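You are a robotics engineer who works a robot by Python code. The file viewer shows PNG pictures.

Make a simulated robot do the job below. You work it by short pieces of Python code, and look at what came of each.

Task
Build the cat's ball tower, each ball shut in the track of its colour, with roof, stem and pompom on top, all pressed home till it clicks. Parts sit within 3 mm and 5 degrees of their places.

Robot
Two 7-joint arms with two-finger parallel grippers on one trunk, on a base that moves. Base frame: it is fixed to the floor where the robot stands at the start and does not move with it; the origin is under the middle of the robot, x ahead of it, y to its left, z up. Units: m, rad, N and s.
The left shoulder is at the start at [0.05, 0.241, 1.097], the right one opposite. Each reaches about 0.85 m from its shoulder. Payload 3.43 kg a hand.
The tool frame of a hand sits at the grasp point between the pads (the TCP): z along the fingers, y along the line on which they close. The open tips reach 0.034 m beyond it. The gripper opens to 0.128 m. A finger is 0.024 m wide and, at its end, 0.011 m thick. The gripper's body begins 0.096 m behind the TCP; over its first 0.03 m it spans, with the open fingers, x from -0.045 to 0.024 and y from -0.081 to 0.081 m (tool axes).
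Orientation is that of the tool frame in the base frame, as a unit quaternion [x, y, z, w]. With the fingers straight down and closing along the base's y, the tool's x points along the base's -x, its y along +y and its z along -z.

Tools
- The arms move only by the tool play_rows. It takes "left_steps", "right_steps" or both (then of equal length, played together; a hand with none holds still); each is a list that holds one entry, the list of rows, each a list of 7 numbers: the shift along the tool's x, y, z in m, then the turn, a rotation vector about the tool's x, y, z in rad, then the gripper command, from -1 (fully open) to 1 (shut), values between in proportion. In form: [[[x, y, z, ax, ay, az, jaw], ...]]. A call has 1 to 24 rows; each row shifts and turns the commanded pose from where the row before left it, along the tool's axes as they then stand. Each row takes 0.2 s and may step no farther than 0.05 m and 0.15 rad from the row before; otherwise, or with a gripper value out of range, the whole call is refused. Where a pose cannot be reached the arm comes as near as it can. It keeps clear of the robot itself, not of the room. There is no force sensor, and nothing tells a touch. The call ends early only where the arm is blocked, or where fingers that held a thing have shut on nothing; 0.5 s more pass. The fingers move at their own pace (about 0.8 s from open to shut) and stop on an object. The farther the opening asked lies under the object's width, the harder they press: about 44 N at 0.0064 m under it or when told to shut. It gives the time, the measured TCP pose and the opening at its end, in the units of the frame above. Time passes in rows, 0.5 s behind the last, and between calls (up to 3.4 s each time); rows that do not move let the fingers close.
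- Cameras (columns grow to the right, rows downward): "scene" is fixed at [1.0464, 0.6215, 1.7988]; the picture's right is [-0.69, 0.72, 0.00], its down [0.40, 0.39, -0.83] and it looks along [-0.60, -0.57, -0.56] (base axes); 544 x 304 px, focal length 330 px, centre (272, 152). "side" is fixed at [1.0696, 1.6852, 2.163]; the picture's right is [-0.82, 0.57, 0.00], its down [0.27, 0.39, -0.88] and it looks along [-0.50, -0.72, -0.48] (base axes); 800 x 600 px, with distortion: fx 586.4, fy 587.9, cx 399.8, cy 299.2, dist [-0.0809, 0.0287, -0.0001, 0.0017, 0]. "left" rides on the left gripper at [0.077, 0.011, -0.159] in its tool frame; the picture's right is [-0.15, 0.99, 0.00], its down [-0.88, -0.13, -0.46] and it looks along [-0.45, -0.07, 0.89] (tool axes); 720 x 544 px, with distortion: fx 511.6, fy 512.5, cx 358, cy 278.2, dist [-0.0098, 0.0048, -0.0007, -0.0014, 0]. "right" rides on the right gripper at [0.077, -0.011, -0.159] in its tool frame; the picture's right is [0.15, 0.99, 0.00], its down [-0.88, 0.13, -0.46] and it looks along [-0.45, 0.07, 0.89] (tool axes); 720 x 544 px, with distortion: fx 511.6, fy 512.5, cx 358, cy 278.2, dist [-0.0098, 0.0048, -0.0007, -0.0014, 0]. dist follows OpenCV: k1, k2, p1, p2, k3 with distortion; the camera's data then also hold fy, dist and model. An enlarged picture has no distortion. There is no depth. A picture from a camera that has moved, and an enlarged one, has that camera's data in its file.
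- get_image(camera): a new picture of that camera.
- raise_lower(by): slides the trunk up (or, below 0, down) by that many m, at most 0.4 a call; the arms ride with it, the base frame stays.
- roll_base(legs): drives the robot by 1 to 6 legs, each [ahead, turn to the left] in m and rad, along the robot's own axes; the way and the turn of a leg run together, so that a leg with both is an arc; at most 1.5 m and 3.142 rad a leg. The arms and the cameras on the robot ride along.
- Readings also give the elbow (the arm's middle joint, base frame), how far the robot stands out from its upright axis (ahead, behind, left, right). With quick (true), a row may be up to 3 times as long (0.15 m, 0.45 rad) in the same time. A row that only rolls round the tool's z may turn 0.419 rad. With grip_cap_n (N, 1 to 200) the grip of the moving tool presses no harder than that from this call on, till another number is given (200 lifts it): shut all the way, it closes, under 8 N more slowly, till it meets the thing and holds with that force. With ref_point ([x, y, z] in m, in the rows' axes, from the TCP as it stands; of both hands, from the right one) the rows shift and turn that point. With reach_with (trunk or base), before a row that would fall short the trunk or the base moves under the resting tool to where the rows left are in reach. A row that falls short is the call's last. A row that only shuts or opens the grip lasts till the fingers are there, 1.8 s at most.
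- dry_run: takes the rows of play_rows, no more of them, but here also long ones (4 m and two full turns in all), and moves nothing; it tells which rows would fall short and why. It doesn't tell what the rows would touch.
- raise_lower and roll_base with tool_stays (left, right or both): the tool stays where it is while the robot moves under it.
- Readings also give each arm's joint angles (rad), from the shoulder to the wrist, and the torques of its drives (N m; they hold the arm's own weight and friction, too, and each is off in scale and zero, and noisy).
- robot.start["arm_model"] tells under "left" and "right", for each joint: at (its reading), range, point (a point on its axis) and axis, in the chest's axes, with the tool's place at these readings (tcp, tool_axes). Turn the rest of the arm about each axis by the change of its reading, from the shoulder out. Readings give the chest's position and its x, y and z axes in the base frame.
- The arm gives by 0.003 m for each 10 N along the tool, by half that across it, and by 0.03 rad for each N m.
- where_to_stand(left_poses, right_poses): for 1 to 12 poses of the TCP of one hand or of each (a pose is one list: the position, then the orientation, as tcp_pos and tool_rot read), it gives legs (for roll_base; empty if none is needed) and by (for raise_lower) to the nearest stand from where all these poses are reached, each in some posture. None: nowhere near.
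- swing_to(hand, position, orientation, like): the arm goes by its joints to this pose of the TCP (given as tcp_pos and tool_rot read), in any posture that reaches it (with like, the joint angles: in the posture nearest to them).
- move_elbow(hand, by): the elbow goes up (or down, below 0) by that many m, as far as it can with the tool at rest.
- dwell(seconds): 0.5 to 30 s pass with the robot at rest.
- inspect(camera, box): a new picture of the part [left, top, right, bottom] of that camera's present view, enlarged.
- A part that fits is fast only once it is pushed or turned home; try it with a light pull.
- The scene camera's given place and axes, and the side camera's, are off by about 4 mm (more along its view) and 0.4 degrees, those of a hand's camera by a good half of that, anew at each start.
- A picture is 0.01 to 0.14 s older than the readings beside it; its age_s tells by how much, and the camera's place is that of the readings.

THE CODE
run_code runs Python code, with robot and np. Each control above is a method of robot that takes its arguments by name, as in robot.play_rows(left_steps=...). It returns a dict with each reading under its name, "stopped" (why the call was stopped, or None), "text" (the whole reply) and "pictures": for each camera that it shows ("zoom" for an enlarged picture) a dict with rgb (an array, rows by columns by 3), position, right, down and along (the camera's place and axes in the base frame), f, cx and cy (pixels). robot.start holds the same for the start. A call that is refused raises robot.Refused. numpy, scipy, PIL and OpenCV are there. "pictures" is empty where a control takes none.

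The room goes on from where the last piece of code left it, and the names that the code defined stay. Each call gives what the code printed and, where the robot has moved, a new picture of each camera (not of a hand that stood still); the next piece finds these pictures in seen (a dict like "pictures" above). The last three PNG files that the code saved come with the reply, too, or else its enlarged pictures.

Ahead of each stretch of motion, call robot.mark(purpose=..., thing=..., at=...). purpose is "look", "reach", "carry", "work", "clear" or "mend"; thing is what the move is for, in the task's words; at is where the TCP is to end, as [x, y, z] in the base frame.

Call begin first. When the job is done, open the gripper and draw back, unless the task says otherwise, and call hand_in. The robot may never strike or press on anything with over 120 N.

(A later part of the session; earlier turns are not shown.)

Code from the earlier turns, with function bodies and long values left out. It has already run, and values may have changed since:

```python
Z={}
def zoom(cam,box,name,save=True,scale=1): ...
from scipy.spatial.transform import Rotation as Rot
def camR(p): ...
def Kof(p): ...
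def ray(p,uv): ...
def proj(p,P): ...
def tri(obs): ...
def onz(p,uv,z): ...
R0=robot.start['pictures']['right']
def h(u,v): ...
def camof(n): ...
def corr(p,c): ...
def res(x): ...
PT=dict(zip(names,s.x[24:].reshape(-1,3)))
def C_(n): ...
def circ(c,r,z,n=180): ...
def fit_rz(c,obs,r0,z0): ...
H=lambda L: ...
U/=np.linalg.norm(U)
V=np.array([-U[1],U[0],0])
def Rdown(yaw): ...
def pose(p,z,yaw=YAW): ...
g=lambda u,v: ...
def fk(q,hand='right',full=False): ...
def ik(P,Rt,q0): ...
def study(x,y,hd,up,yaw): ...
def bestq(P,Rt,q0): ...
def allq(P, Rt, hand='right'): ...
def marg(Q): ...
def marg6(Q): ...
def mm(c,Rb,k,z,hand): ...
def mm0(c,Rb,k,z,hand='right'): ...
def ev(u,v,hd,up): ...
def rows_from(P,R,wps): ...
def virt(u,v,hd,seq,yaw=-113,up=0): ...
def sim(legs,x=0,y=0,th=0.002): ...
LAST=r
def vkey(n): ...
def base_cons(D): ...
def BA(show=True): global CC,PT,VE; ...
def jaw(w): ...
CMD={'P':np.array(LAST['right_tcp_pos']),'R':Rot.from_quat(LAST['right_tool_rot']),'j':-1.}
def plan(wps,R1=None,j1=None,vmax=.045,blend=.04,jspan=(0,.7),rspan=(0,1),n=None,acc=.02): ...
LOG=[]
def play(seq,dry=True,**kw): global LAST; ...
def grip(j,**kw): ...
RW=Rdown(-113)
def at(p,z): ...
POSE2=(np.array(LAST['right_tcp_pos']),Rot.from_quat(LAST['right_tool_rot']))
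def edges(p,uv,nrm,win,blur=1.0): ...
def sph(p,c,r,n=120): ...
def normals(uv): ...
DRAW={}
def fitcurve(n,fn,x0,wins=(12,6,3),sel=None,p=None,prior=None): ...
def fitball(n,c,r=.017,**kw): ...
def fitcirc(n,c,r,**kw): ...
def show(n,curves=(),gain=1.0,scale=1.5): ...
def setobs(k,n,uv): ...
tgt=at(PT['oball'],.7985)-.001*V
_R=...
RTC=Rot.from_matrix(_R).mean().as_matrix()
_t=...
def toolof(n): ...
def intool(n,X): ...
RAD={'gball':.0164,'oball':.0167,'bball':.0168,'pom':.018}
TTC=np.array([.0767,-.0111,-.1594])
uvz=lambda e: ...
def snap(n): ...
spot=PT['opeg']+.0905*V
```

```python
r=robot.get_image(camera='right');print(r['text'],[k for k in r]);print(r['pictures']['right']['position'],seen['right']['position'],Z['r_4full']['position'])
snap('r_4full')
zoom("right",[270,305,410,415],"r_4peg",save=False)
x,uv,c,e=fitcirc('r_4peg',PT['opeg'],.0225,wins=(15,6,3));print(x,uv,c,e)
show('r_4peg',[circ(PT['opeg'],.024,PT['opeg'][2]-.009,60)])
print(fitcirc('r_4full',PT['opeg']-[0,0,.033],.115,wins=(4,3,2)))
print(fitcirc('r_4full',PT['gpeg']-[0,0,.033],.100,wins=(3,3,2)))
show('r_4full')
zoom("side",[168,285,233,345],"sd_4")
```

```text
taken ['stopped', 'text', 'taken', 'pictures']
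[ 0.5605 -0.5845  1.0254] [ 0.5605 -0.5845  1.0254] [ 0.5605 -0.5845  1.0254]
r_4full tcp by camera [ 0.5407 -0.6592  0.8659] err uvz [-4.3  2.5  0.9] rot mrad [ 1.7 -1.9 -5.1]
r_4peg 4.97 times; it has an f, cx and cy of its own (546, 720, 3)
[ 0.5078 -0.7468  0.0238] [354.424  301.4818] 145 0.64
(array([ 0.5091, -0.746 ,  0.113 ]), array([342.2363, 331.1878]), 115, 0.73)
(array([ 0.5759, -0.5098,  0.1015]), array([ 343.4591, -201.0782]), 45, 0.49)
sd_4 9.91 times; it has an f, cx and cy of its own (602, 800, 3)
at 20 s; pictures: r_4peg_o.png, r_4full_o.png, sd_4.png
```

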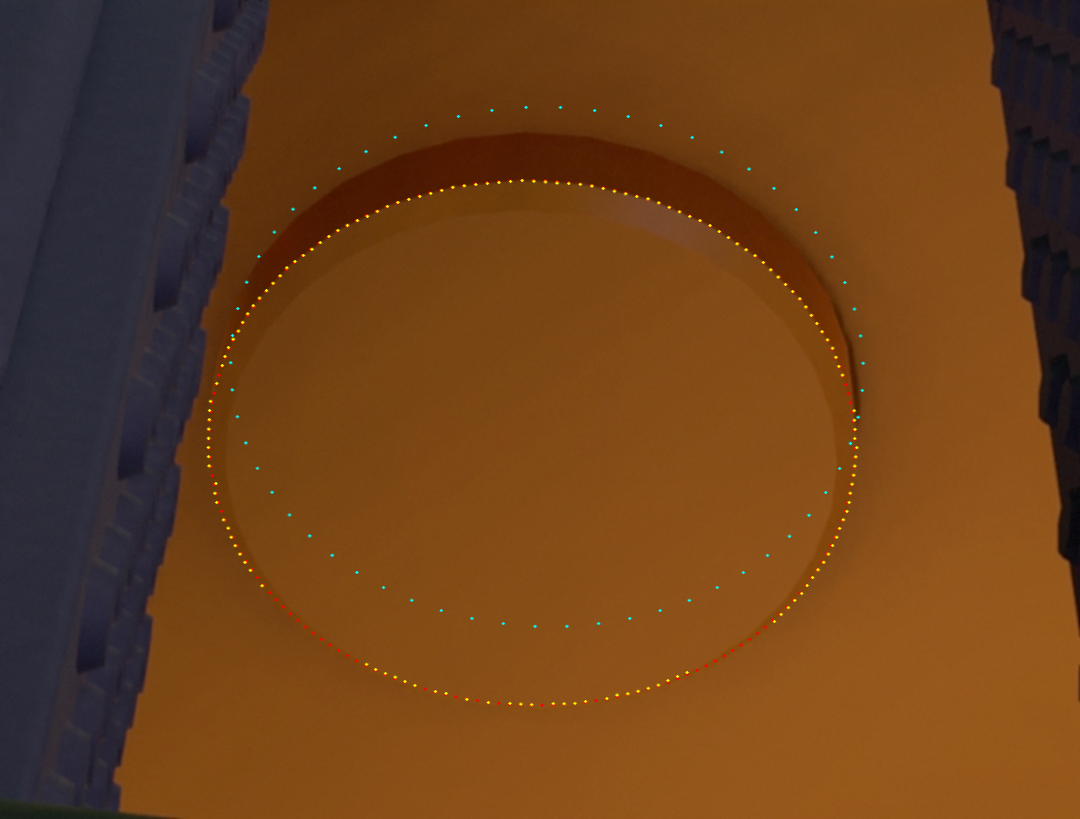

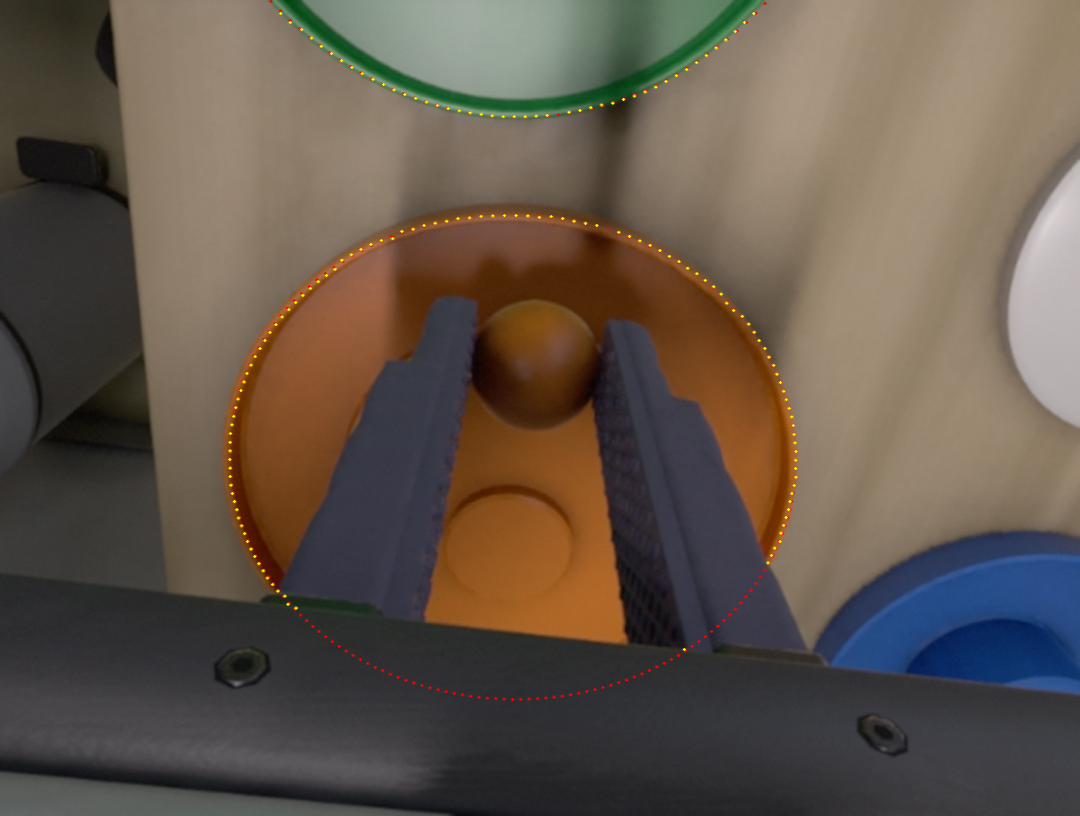

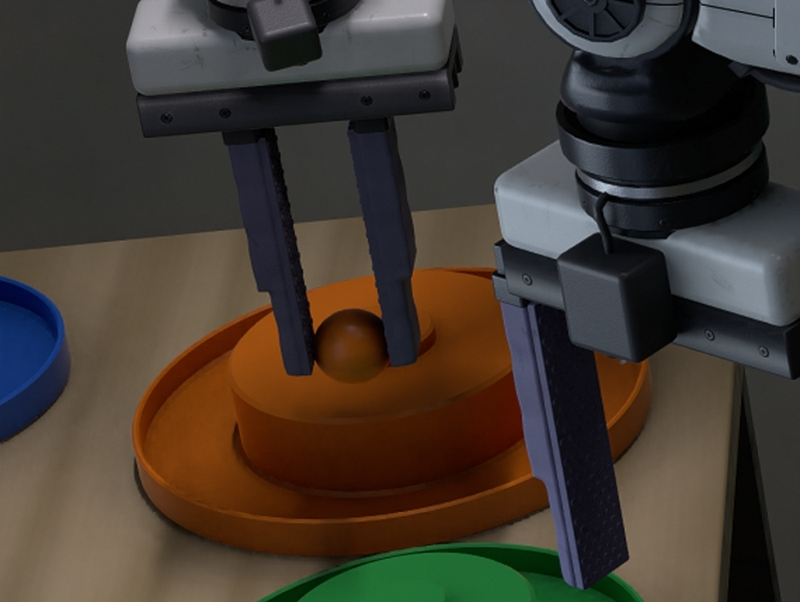

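```python
def fkw(r):
    p,R=fk(np.array(r['right_joint angles']));Rc=np.array(r['chest axes']).T;return np.array(r['chest position'])+Rc@p,Rc@R
for sd,n,r in [('sd_3','r_3full',LOG[2][1]),('sd_4','r_4full',LOG[3][1])]:
    P,R=toolof(n);b=P+R@[.001,0,.0245];b2=np.array(r['right_tcp_pos'])+R@[.001,0,.0245];b3=fkw(r)[0]+R@[.001,0,.0245]
    x,uv,c,e=fitball(sd,b,.0167,wins=(10,5,3));print(sd,'seen',uv,c,e,'by cam',proj(C_(sd),b),'by reading',proj(C_(sd),b2),'by fk',proj(C_(sd),b3),uvz(b3-b))
DRAW.clear()
setobs('opeg','r_4peg',(354.5,310.3));BA()
```

```text
sd_3 seen [476.6558 401.8376] 68 0.76 by cam [[477.5639 401.875 ]] by reading [[474.4835 403.3419]] by fk [[475.8577 401.3345]] [0.5 0.2 0.5]
sd_4 seen [352.0586 345.8732] 93 0.41 by cam [[357.2777 346.5158]] by reading [[352.4215 348.2911]] by fk [[350.9944 345.0029]] [ 2.7 -1.3  0.4]
cost 8.064555068397828 right [ 0.0004 -0.0008 -0.0008 -0.0005  0.0006  0.0018] [0.0008 0.0011 0.002  0.0022 0.0021 0.0021]
gpeg [ 0.5754 -0.5129  0.7971] [0.0005 0.0005 0.0023]
opeg [ 0.5079 -0.7477  0.797 ] [0.0008 0.0011 0.0023]
bpeg [ 0.6997 -0.9146  0.7971] [0.0011 0.0021 0.0023]
hole [ 0.7791 -0.723   0.7722] [0.0015 0.009  0.006 ]
stemtop [ 0.8239 -0.5591  0.8723] [0.001  0.0056 0.0042]
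gball [ 0.7526 -0.5624  0.7754] [0.0006 0.0007 0.0023]
oball [ 0.7761 -0.5071  0.7754] [0.0006 0.0007 0.0023]
bball [ 0.7996 -0.4518  0.7754] [0.0006 0.0006 0.0023]
pom [ 0.8515 -0.4956  0.7758] [0.0007 0.0007 0.0024]
collar [ 0.8241 -0.5591  0.7647] [0.001  0.0056 0.0045]
brd1 [ 0.7137 -0.5782  0.76  ] [0.0006 0.0007 0.0023]
brd2 [ 0.7833 -0.413   0.7601] [0.0007 0.0008 0.0023]
brd2b [ 0.7836 -0.413   0.7447] [0.0007 0.0009 0.0023]
corner [ 0.5437 -0.2786  0.7444] [0.0009 0.0011 0.0024]
corner3 [ 0.7501 -1.0786  0.7444] [0.0026 0.0061 0.0026]
[ 0.2584 -0.3923  1.2019] [-0.0002  0.0002 -0.0001 -0.0011 -0.0011 -0.0004]
[ 0.5605 -0.5845  1.0254] [ 0.0001 -0.0001  0.      0.0003  0.0004 -0.0001]
[ 0.5722 -0.5147  1.2016] [ 0.0002 -0.0001 -0.0002  0.0004  0.0006  0.0003]
[ 0.7965 -0.4319  0.9598] [-0.0004 -0.0001  0.      0.0002 -0.0007 -0.0002]
[ 0.7965 -0.4304  1.0655] [ 0.0003 -0.      0.0003  0.0001  0.001   0.0008]
at 20 s; pictures: none, as the robot has not moved
```

```python
spot=PT['opeg']+.0895*V
r=play(plan([at(spot,.7945)],vmax=.025))
zoom("side",[168,295,233,355],"sd_5")
```

```text
5 rows t 20.9 stopped None tcp [0.5423, -0.6614, 0.7937] err uvz mm [-1.7  3.4 -0.8] rot uvz [-0.    -0.    -0.004] w 0.0325 chest [0.1595, -0.2881, 1.0977]
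   q [0.36, 2.276, -1.25, 2.248, -1.361, 0.609, -0.684] tq [0.14, 10.39, 3.48, -1.28, -0.09, 0.0, 0.05]
sd_5 9.91 times; it has an f, cx and cy of its own (602, 800, 3)
at 21 s; pictures: scene, right, side, sd_5.png
```

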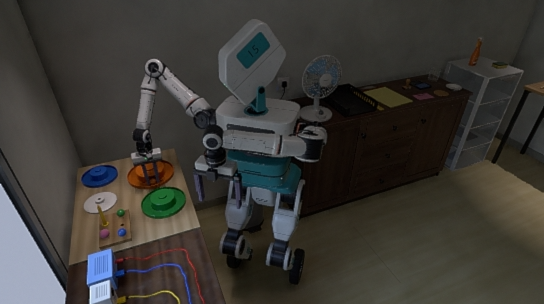

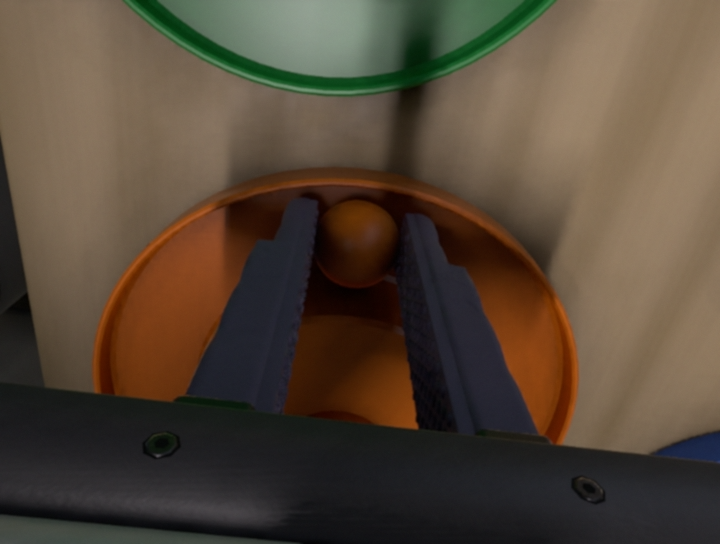

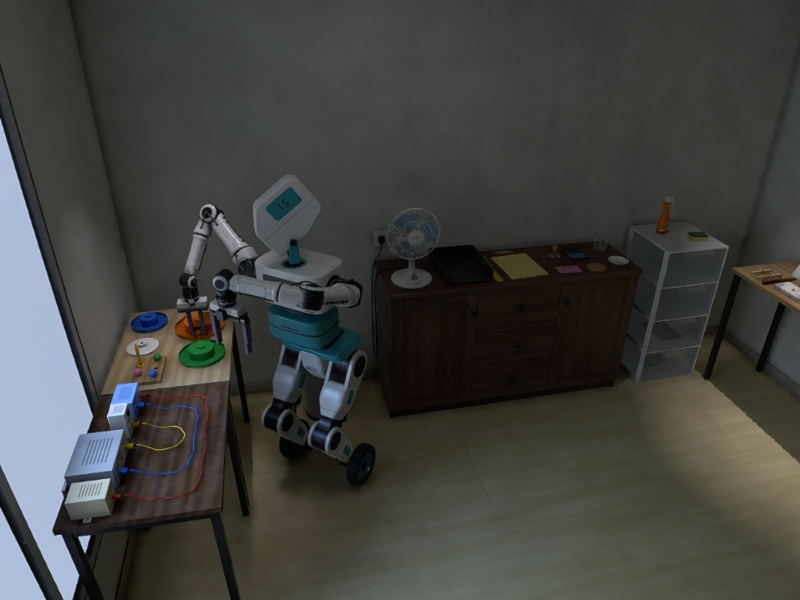

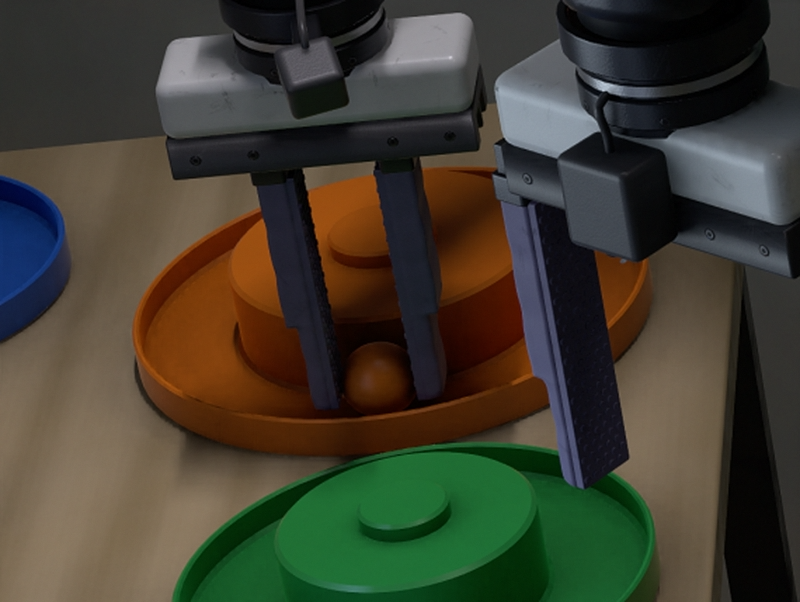

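```python
Z['r_5full']=seen['right'];RD={'r_5full':LAST}
robot.mark(purpose="clear", thing="orange ball", at=at(CMD['P'],.83).tolist())
grip(jaw(.044))
robot.mark(purpose="reach", thing="green track", at=at(PT['gpeg'],.794).tolist())
r=play(plan([at(CMD['P'],.86),at(PT['gpeg'],.852)],j1=-1,jspan=(.15,.7),blend=.035,vmax=.04))
```

```text
1 rows t 21.7 stopped None tcp [0.5425, -0.6629, 0.7948] err uvz mm [-0.9  2.1  0.3] rot uvz [-0.    -0.    -0.004] w 0.0438 chest [0.1594, -0.2881, 1.0977]
   q [0.36, 2.279, -1.25, 2.248, -1.36, 0.609, -0.686] tq [0.02, 9.24, 3.16, -1.17, -0.03, 0.03, 0.02]
8 rows t 23.7 stopped None tcp [0.5756, -0.5134, 0.8501] err uvz mm [ 0.4 -0.4 -1.9] rot uvz [-0.007 -0.003 -0.004] w 0.1278 chest [0.1595, -0.2881, 1.0977]
   q [0.058, 2.224, -0.475, 2.384, -1.321, 0.864, -0.14] tq [4.2, 7.72, 3.46, -1.65, -0.04, -0.06, -0.04]
at 24 s; pictures: scene, right, side
```

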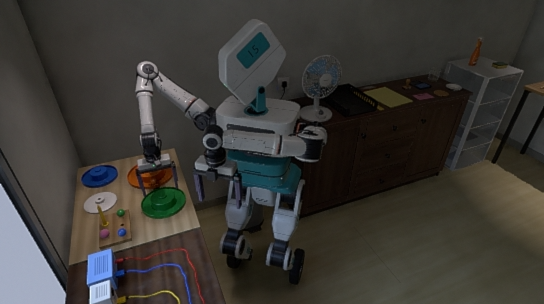

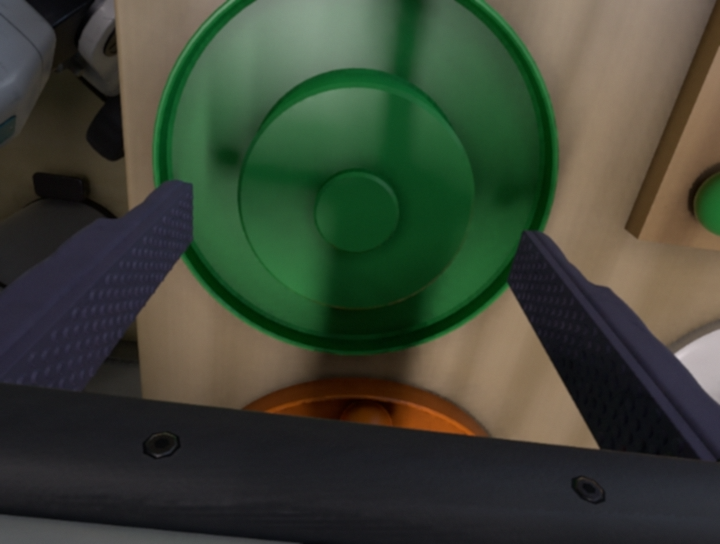

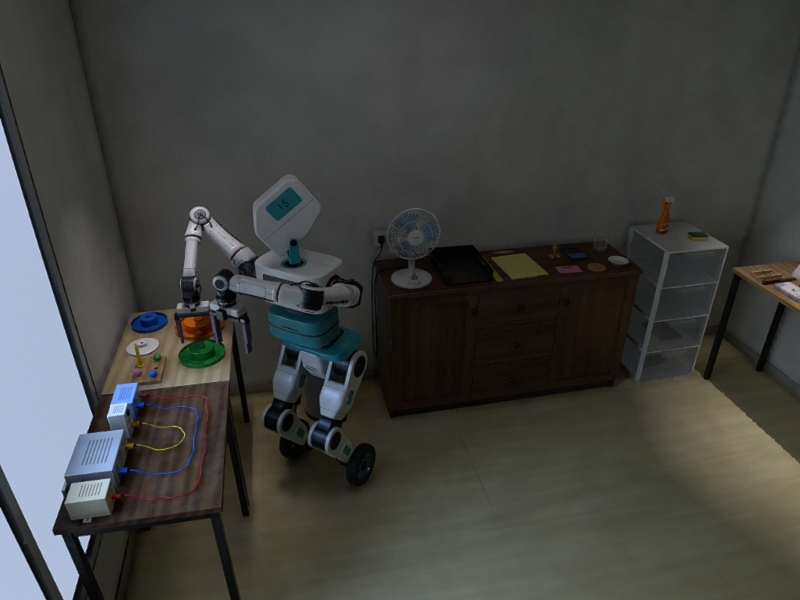

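```python
def fixpose(p,r):
    if 'raw' in p: return p
    p['raw']=(p['position'].copy(),camR(p))
    Rq=Rot.from_quat(r['right_tool_rot']).as_matrix()
    R=Rot.from_matrix([camR(p)@RTC.T,Rq]).mean().as_matrix()
    pos=.7*(np.array(r['right_tcp_pos'])+R@TTC)+.3*p['position']
    p['position']=pos;p['right'],p['down'],p['along']=(R@RTC).T
    return p
def hz(box,n,save=False):
    p=zoom('right',box,n,save=save) if box else robot.get_image(camera='right')['pictures']['right']
    Z[n]=fixpose(p,LAST);return Z[n]
p=hz(None,'r_6full');print(uvz(p['position']-p['raw'][0]),uvz(Rot.from_matrix(camR(p)@p['raw'][1].T).as_rotvec()),uvz(fkw(LAST)[0]-LAST['right_tcp_pos']))
hz([295,155,420,265],'r_6peg')
x,uv,c,e=fitcirc('r_6peg',PT['gpeg'],.0185,wins=(15,6,3));print(x,uv,c,e)
show('r_6peg',gain=1.5)
hz([140,0,580,400],'r_6all')
x=np.r_[x[:2],PT['gpeg'][2]]
show('r_6all',[circ(x,.054,x[2]-.0095,90),circ(x,.054,x[2]-.045,90),circ(x,.1,x[2]-.033,120)],gain=1.3)
```

```text
[-0.  -0.5 -0.3] [-0.5 -0.1  1.4] [ 1.  -0.1  1. ]
r_6peg 4.97 times; it has an f, cx and cy of its own (546, 720, 3)
[ 0.5762 -0.5125  0.0185] [353.8569 288.5744] 90 0.7
r_6all 1.36 times; it has an f, cx and cy of its own (546, 720, 3)
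at 24 s; pictures: r_6peg_o.png, r_6all_o.png
```

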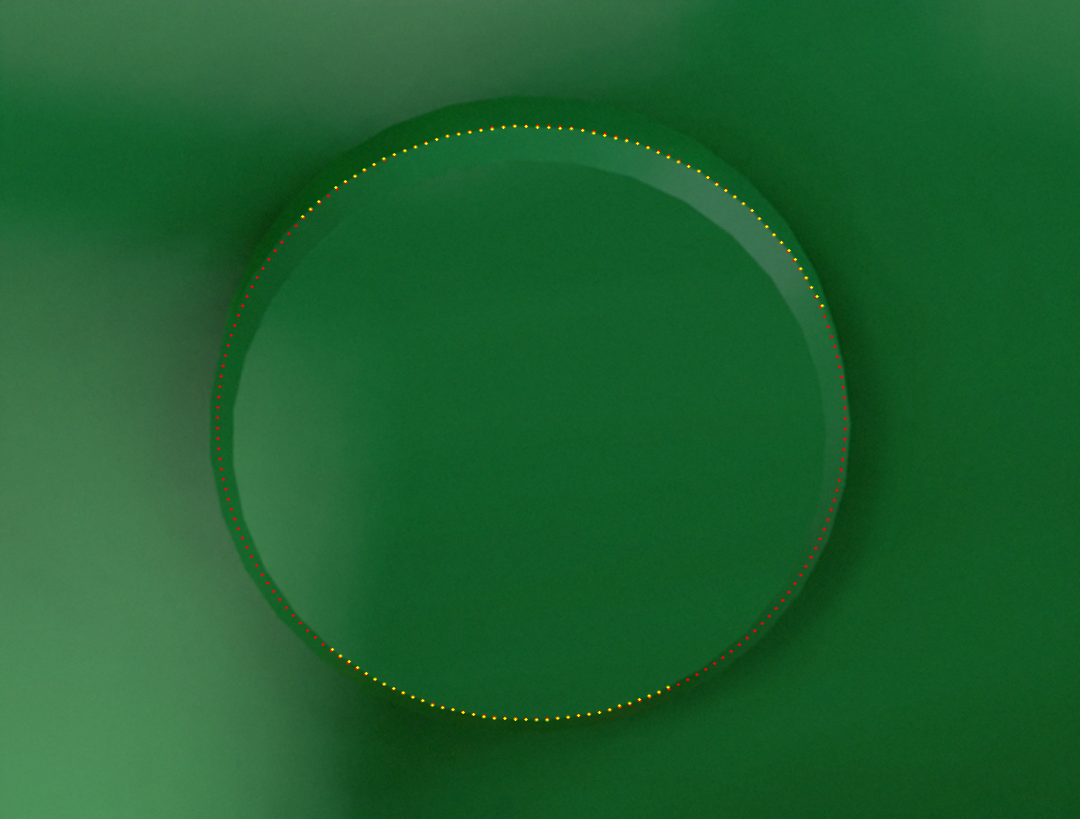

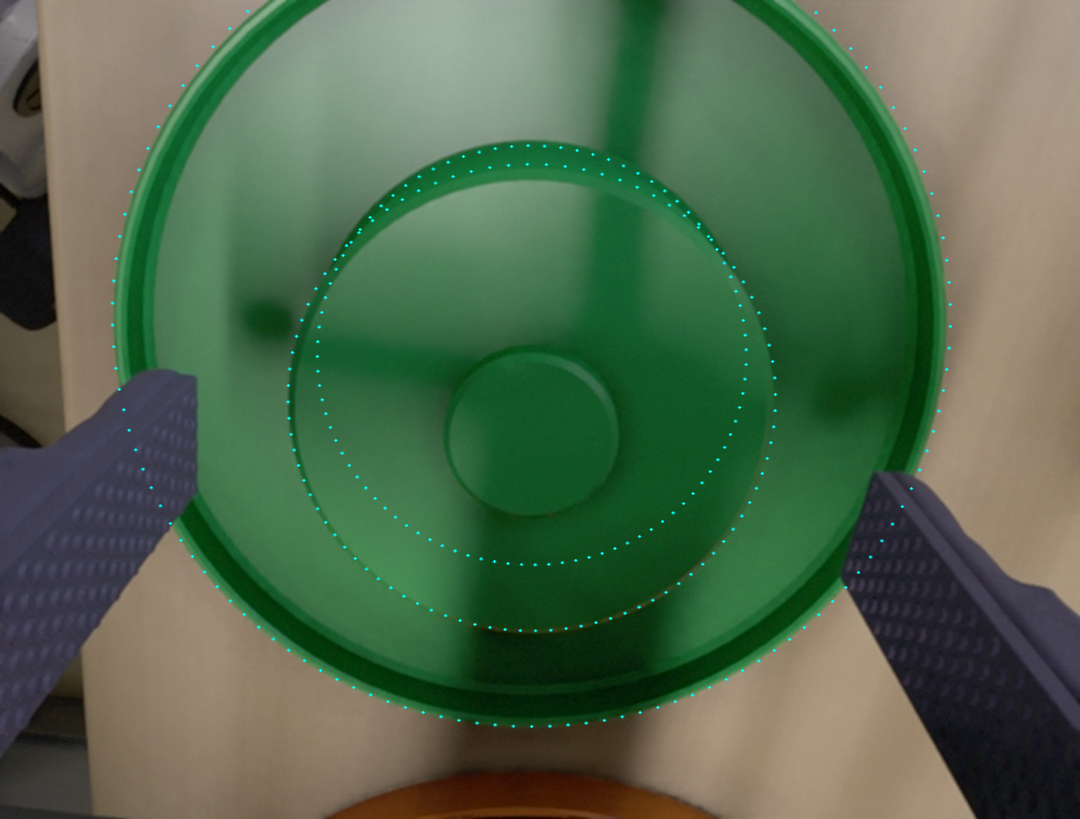

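```python
r=play(plan([np.array([.5755,-.5132,.7955])],vmax=.025))
r=grip(1.0,grip_cap_n=200)
hz([50,20,670,440],'r_7all');hz([290,215,425,345],'r_7peg')
x,uv,c,e=fitcirc('r_7peg',PT['gpeg'],.0185,wins=(20,8,3));print(x,uv,c,e)
show('r_7peg',gain=1.5)
x=np.r_[x[:2],PT['gpeg'][2]];print(intool('r_7all',x))
show('r_7all',[circ(x,.054,x[2]-.0095,90),circ(x,.054,x[2]-.045,90),circ(x,.1,x[2]-.033,120)],gain=1.3)
zoom("side",[168,303,233,373],"sd_7")
```

```text
5 rows t 25.1 stopped None tcp [0.5751, -0.5112, 0.7957] err uvz mm [-1.1  1.7  0.2] rot uvz [-0.004 -0.002 -0.004] w 0.1278 chest [0.1594, -0.2881, 1.0968]
   q [-0.164, 2.126, -0.435, 2.358, -1.557, 0.766, 0.021] tq [4.84, 9.23, 3.21, -0.68, 0.02, 0.05, -0.05]
1 rows t 26.2 stopped None tcp [0.5753, -0.5114, 0.7958] err uvz mm [-0.9  1.6  0.3] rot uvz [-0.005 -0.004 -0.004] w 0.1069 chest [0.1594, -0.2881, 1.0968]
   q [-0.162, 2.126, -0.436, 2.358, -1.559, 0.766, 0.023] tq [4.84, 8.93, 3.59, 0.04, -0.22, -0.03, 0.15]
r_7all 1.16 times; it has an f, cx and cy of its own (546, 720, 3)
r_7peg 4.21 times; it has an f, cx and cy of its own (546, 720, 3)
[ 0.5752 -0.5125  0.019 ] [354.2659 252.3399] 164 0.41
[-0.0016  0.0005 -0.0013]
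sd_7 8.48 times; it has an f, cx and cy of its own (602, 800, 3)
at 26 s; pictures: scene, right, side, r_7peg_o.png, r_7all_o.png, sd_7.png
```

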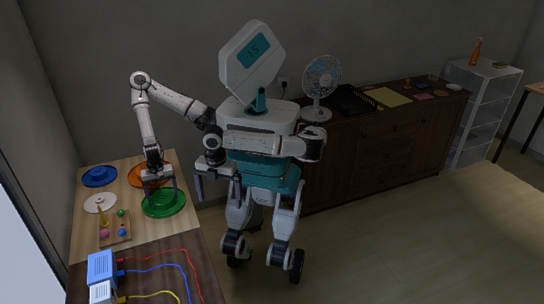

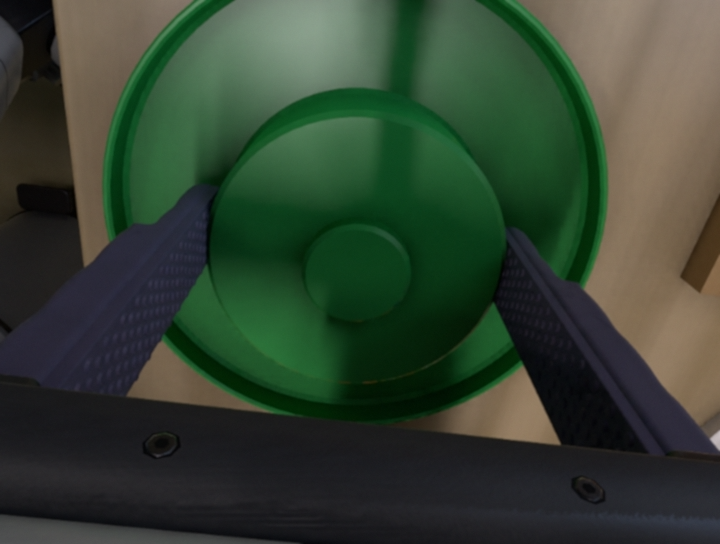

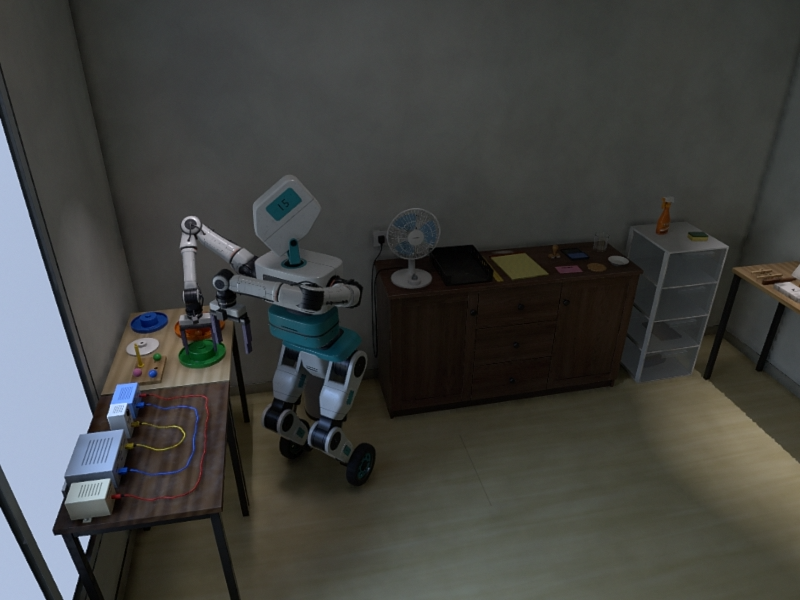

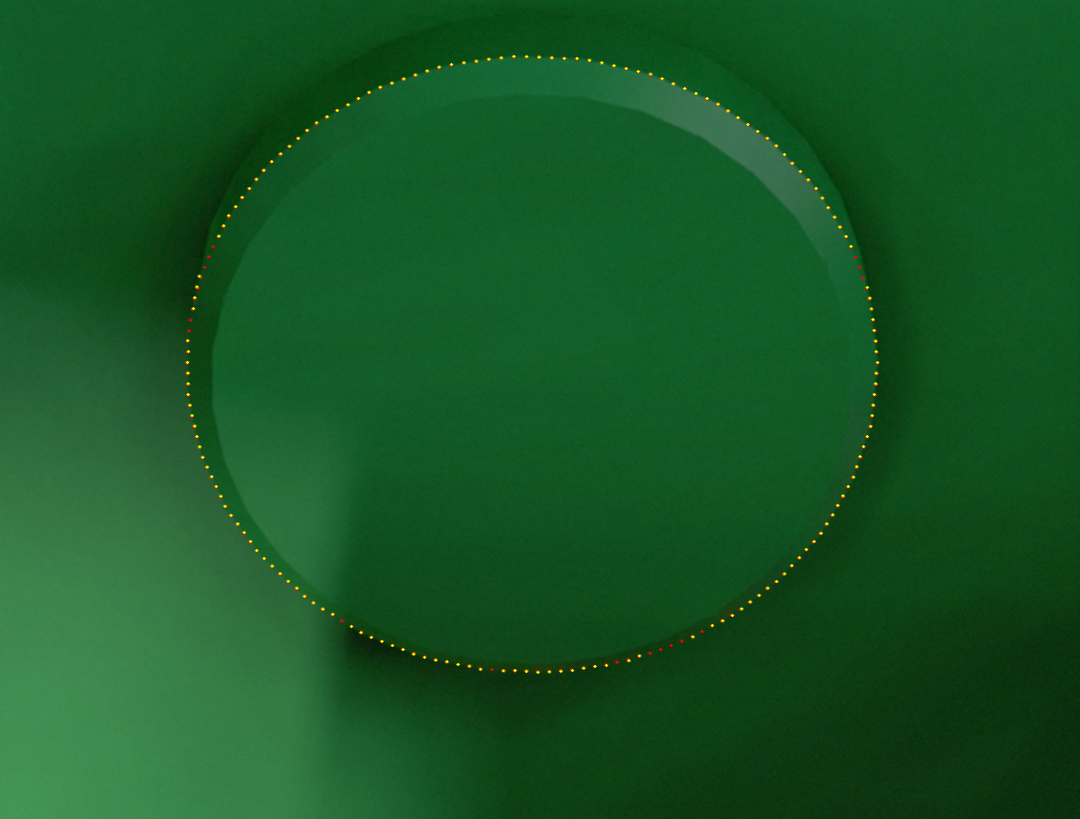

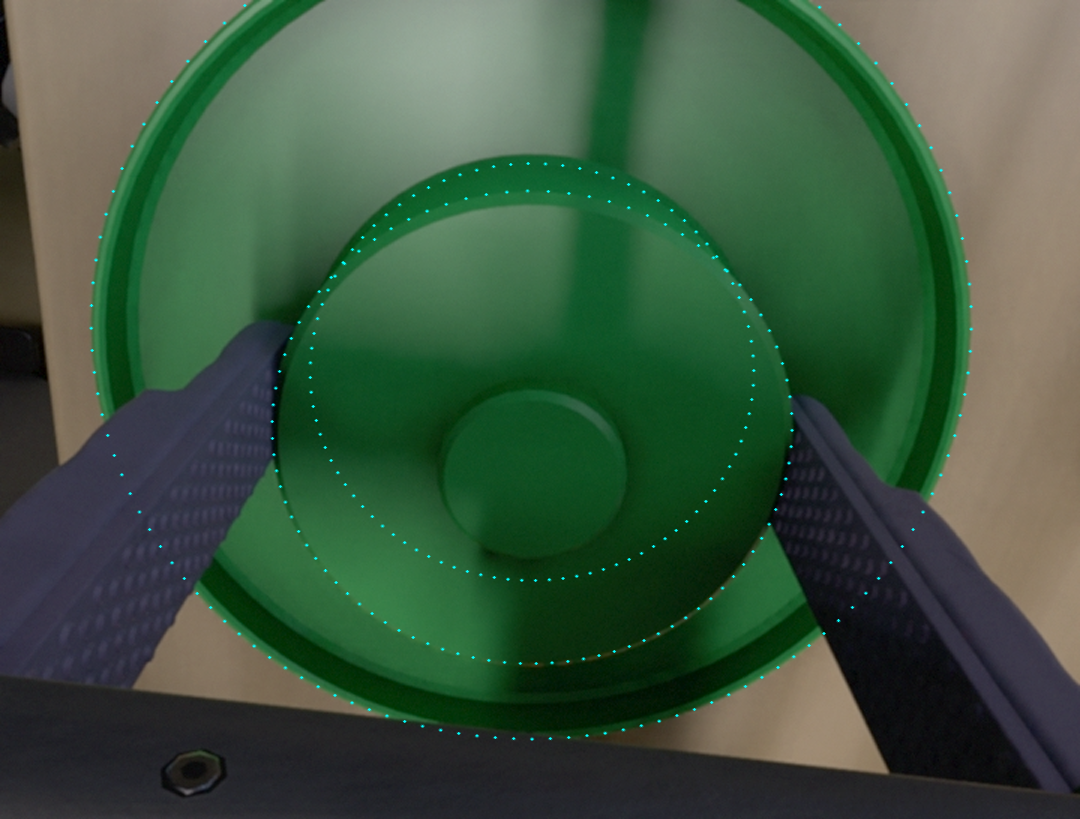

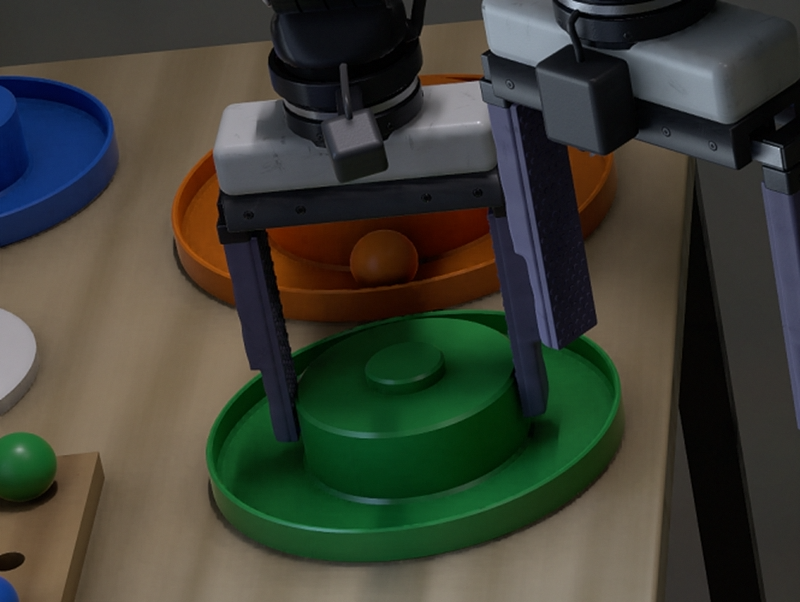

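```python
T=PT['opeg'].copy()
robot.mark(purpose="carry", thing="green track", at=at(T,.841).tolist())
r=play(plan([at(CMD['P'],.874),at(T+.001*U,.860)],blend=.032,vmax=.04))
hz([40,10,680,440],'r_8all')
P,R=toolof('r_8all');x=P+R@[-.0016,.0005,-.0013];print(x,uvz(x-T))
show('r_8all',[circ(x,.1,x[2]-.033,120),circ(T,.1146,T[2]-.033,120)],gain=1.3)
zoom("side",[168,295,233,355],"sd_8",save=False);show('sd_8',[circ(x,.1,x[2]-.033,120),circ(T,.1146,T[2]-.033,120)])
zoom("scene",[115,140,190,196],"sc_8",save=False);show('sc_8',[circ(x,.1,x[2]-.033,120),circ(T,.1146,T[2]-.033,120)],scale=2)
```

```text
10 rows t 28.6 stopped None tcp [0.5078, -0.7486, 0.8593] err uvz mm [-0.7 -0.8 -0.7] rot uvz [ 0.007 -0.004 -0.004] w 0.1069 chest [0.1594, -0.2883, 1.0971]
   q [0.721, 2.517, -1.459, 2.126, -1.133, 0.885, -1.19] tq [-3.54, 8.9, 4.78, -2.11, -0.08, 0.0, 0.0]
r_8all 1.12 times; it has an f, cx and cy of its own (546, 720, 3)
[ 0.5076 -0.7501  0.8609] [ 0.7 -2.2 63.9]
sd_8 9.91 times; it has an f, cx and cy of its own (602, 800, 3)
sc_8 5.43 times; it has an f, cx and cy of its own (304, 544, 3)
at 29 s; pictures: scene, right, side, r_8all_o.png, sd_8_o.png, sc_8_o.png
```

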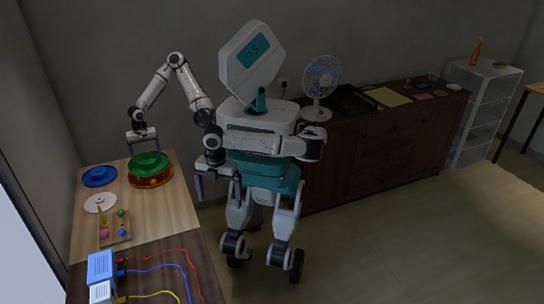

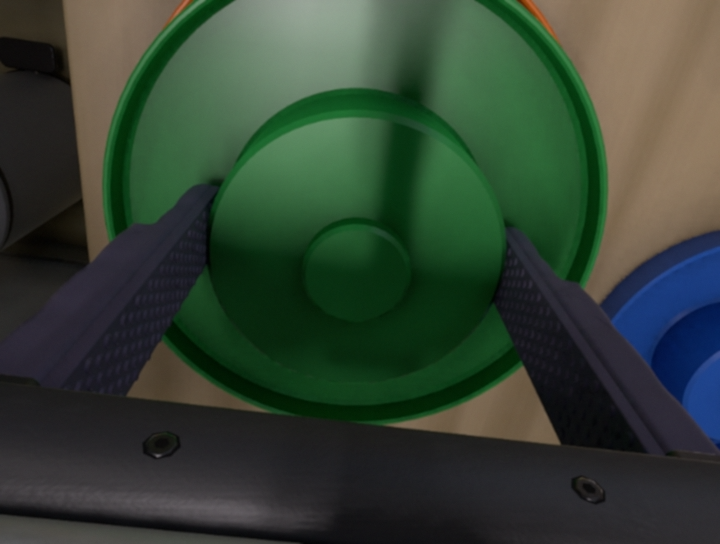

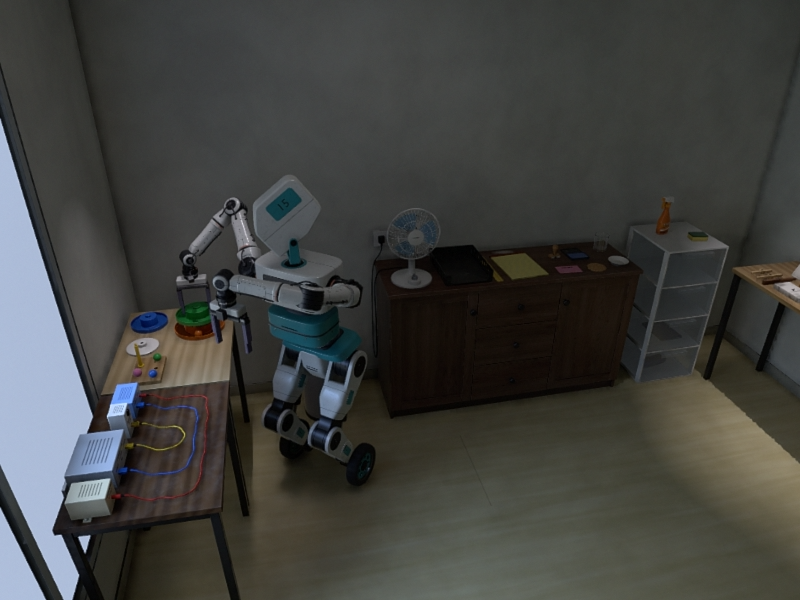

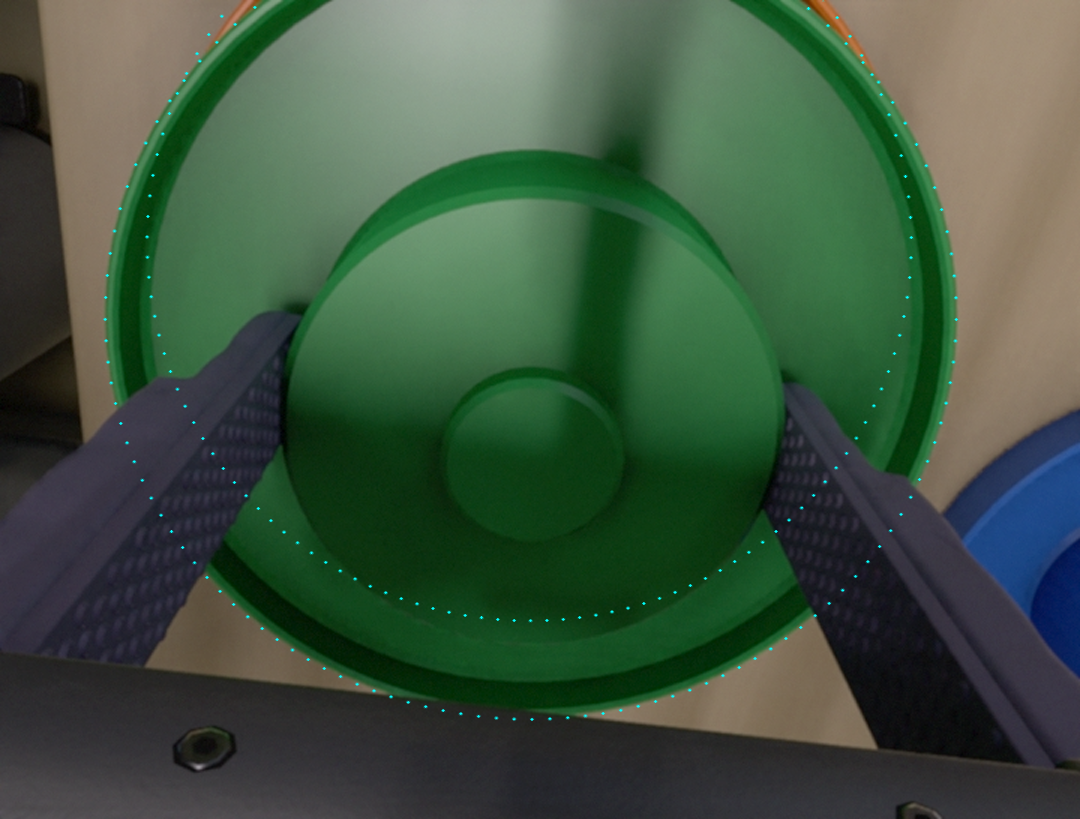

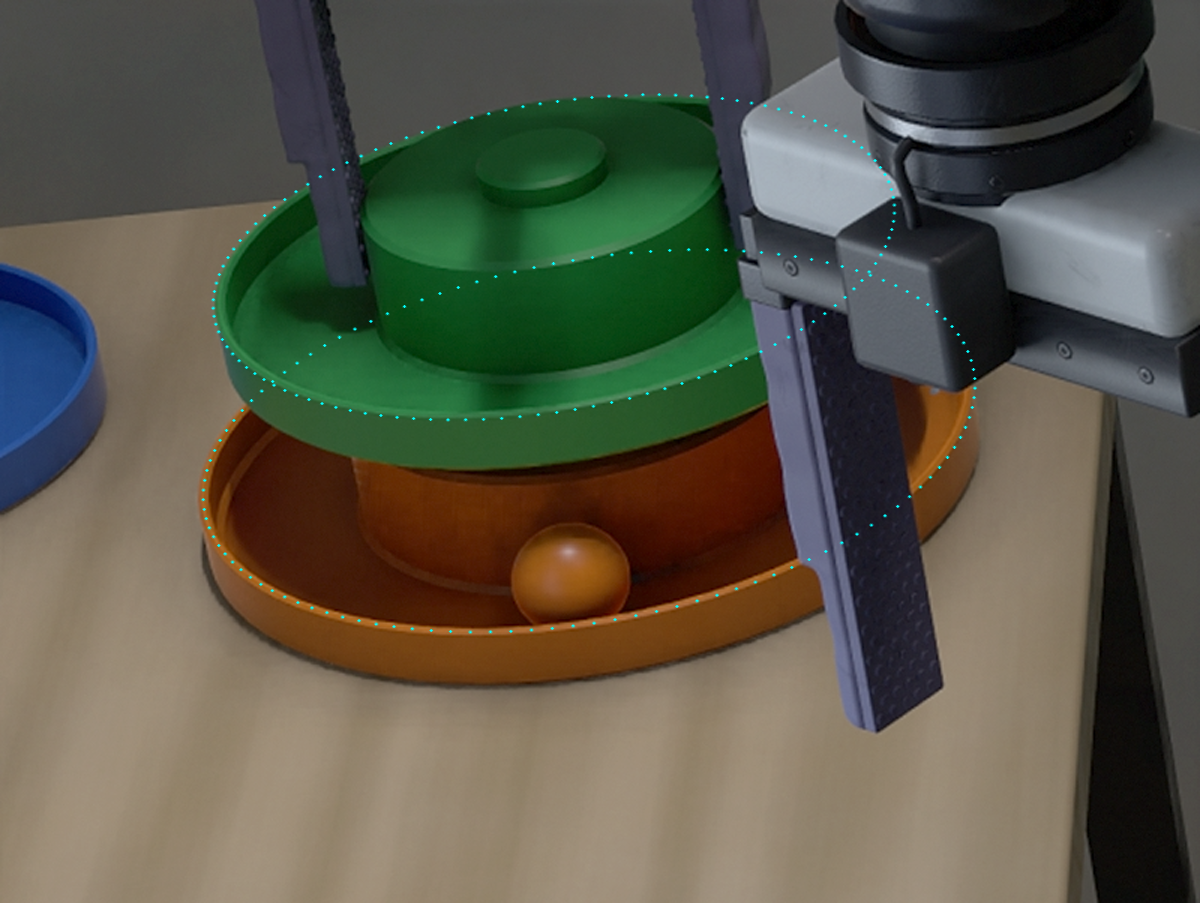

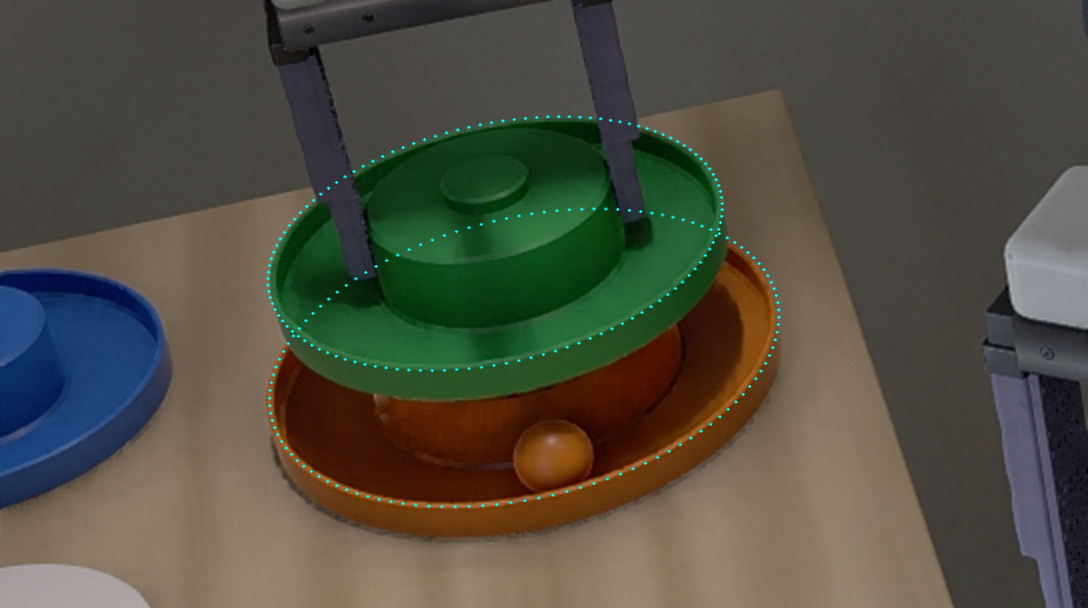

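```python
r=play(plan([at(CMD['P']+.0004*U+.0002*V,.841)],R1=Rot.from_rotvec(-.008*U)*RW,rspan=(0,.4),vmax=.007))
def look(tag,zbox=0):
    zoom("side",[168,295-zbox,233,355-zbox],"sd_"+tag,scale=1.3);zoom("scene",[115,140-zbox,190,196-zbox],"sc_"+tag,scale=2)
look('9');hz(None,'r_9full');
```

```text
5 rows t 29.8 stopped None tcp [0.5093, -0.7476, 0.8414] err uvz mm [-0.2  0.5  0.4] rot uvz [ 0.005 -0.001 -0.004] w 0.1069 chest [0.1594, -0.288, 1.0971]
   q [0.7, 2.47, -1.491, 2.124, -1.176, 0.831, -1.15] tq [-2.74, 8.59, 3.64, -1.63, -0.1, 0.07, -0.05]
sd_9 9.91 times; it has an f, cx and cy of its own (602, 800, 3)
sc_9 5.43 times; it has an f, cx and cy of its own (304, 544, 3)
at 30 s; pictures: scene, right, side, sd_9.png, sc_9.png
```

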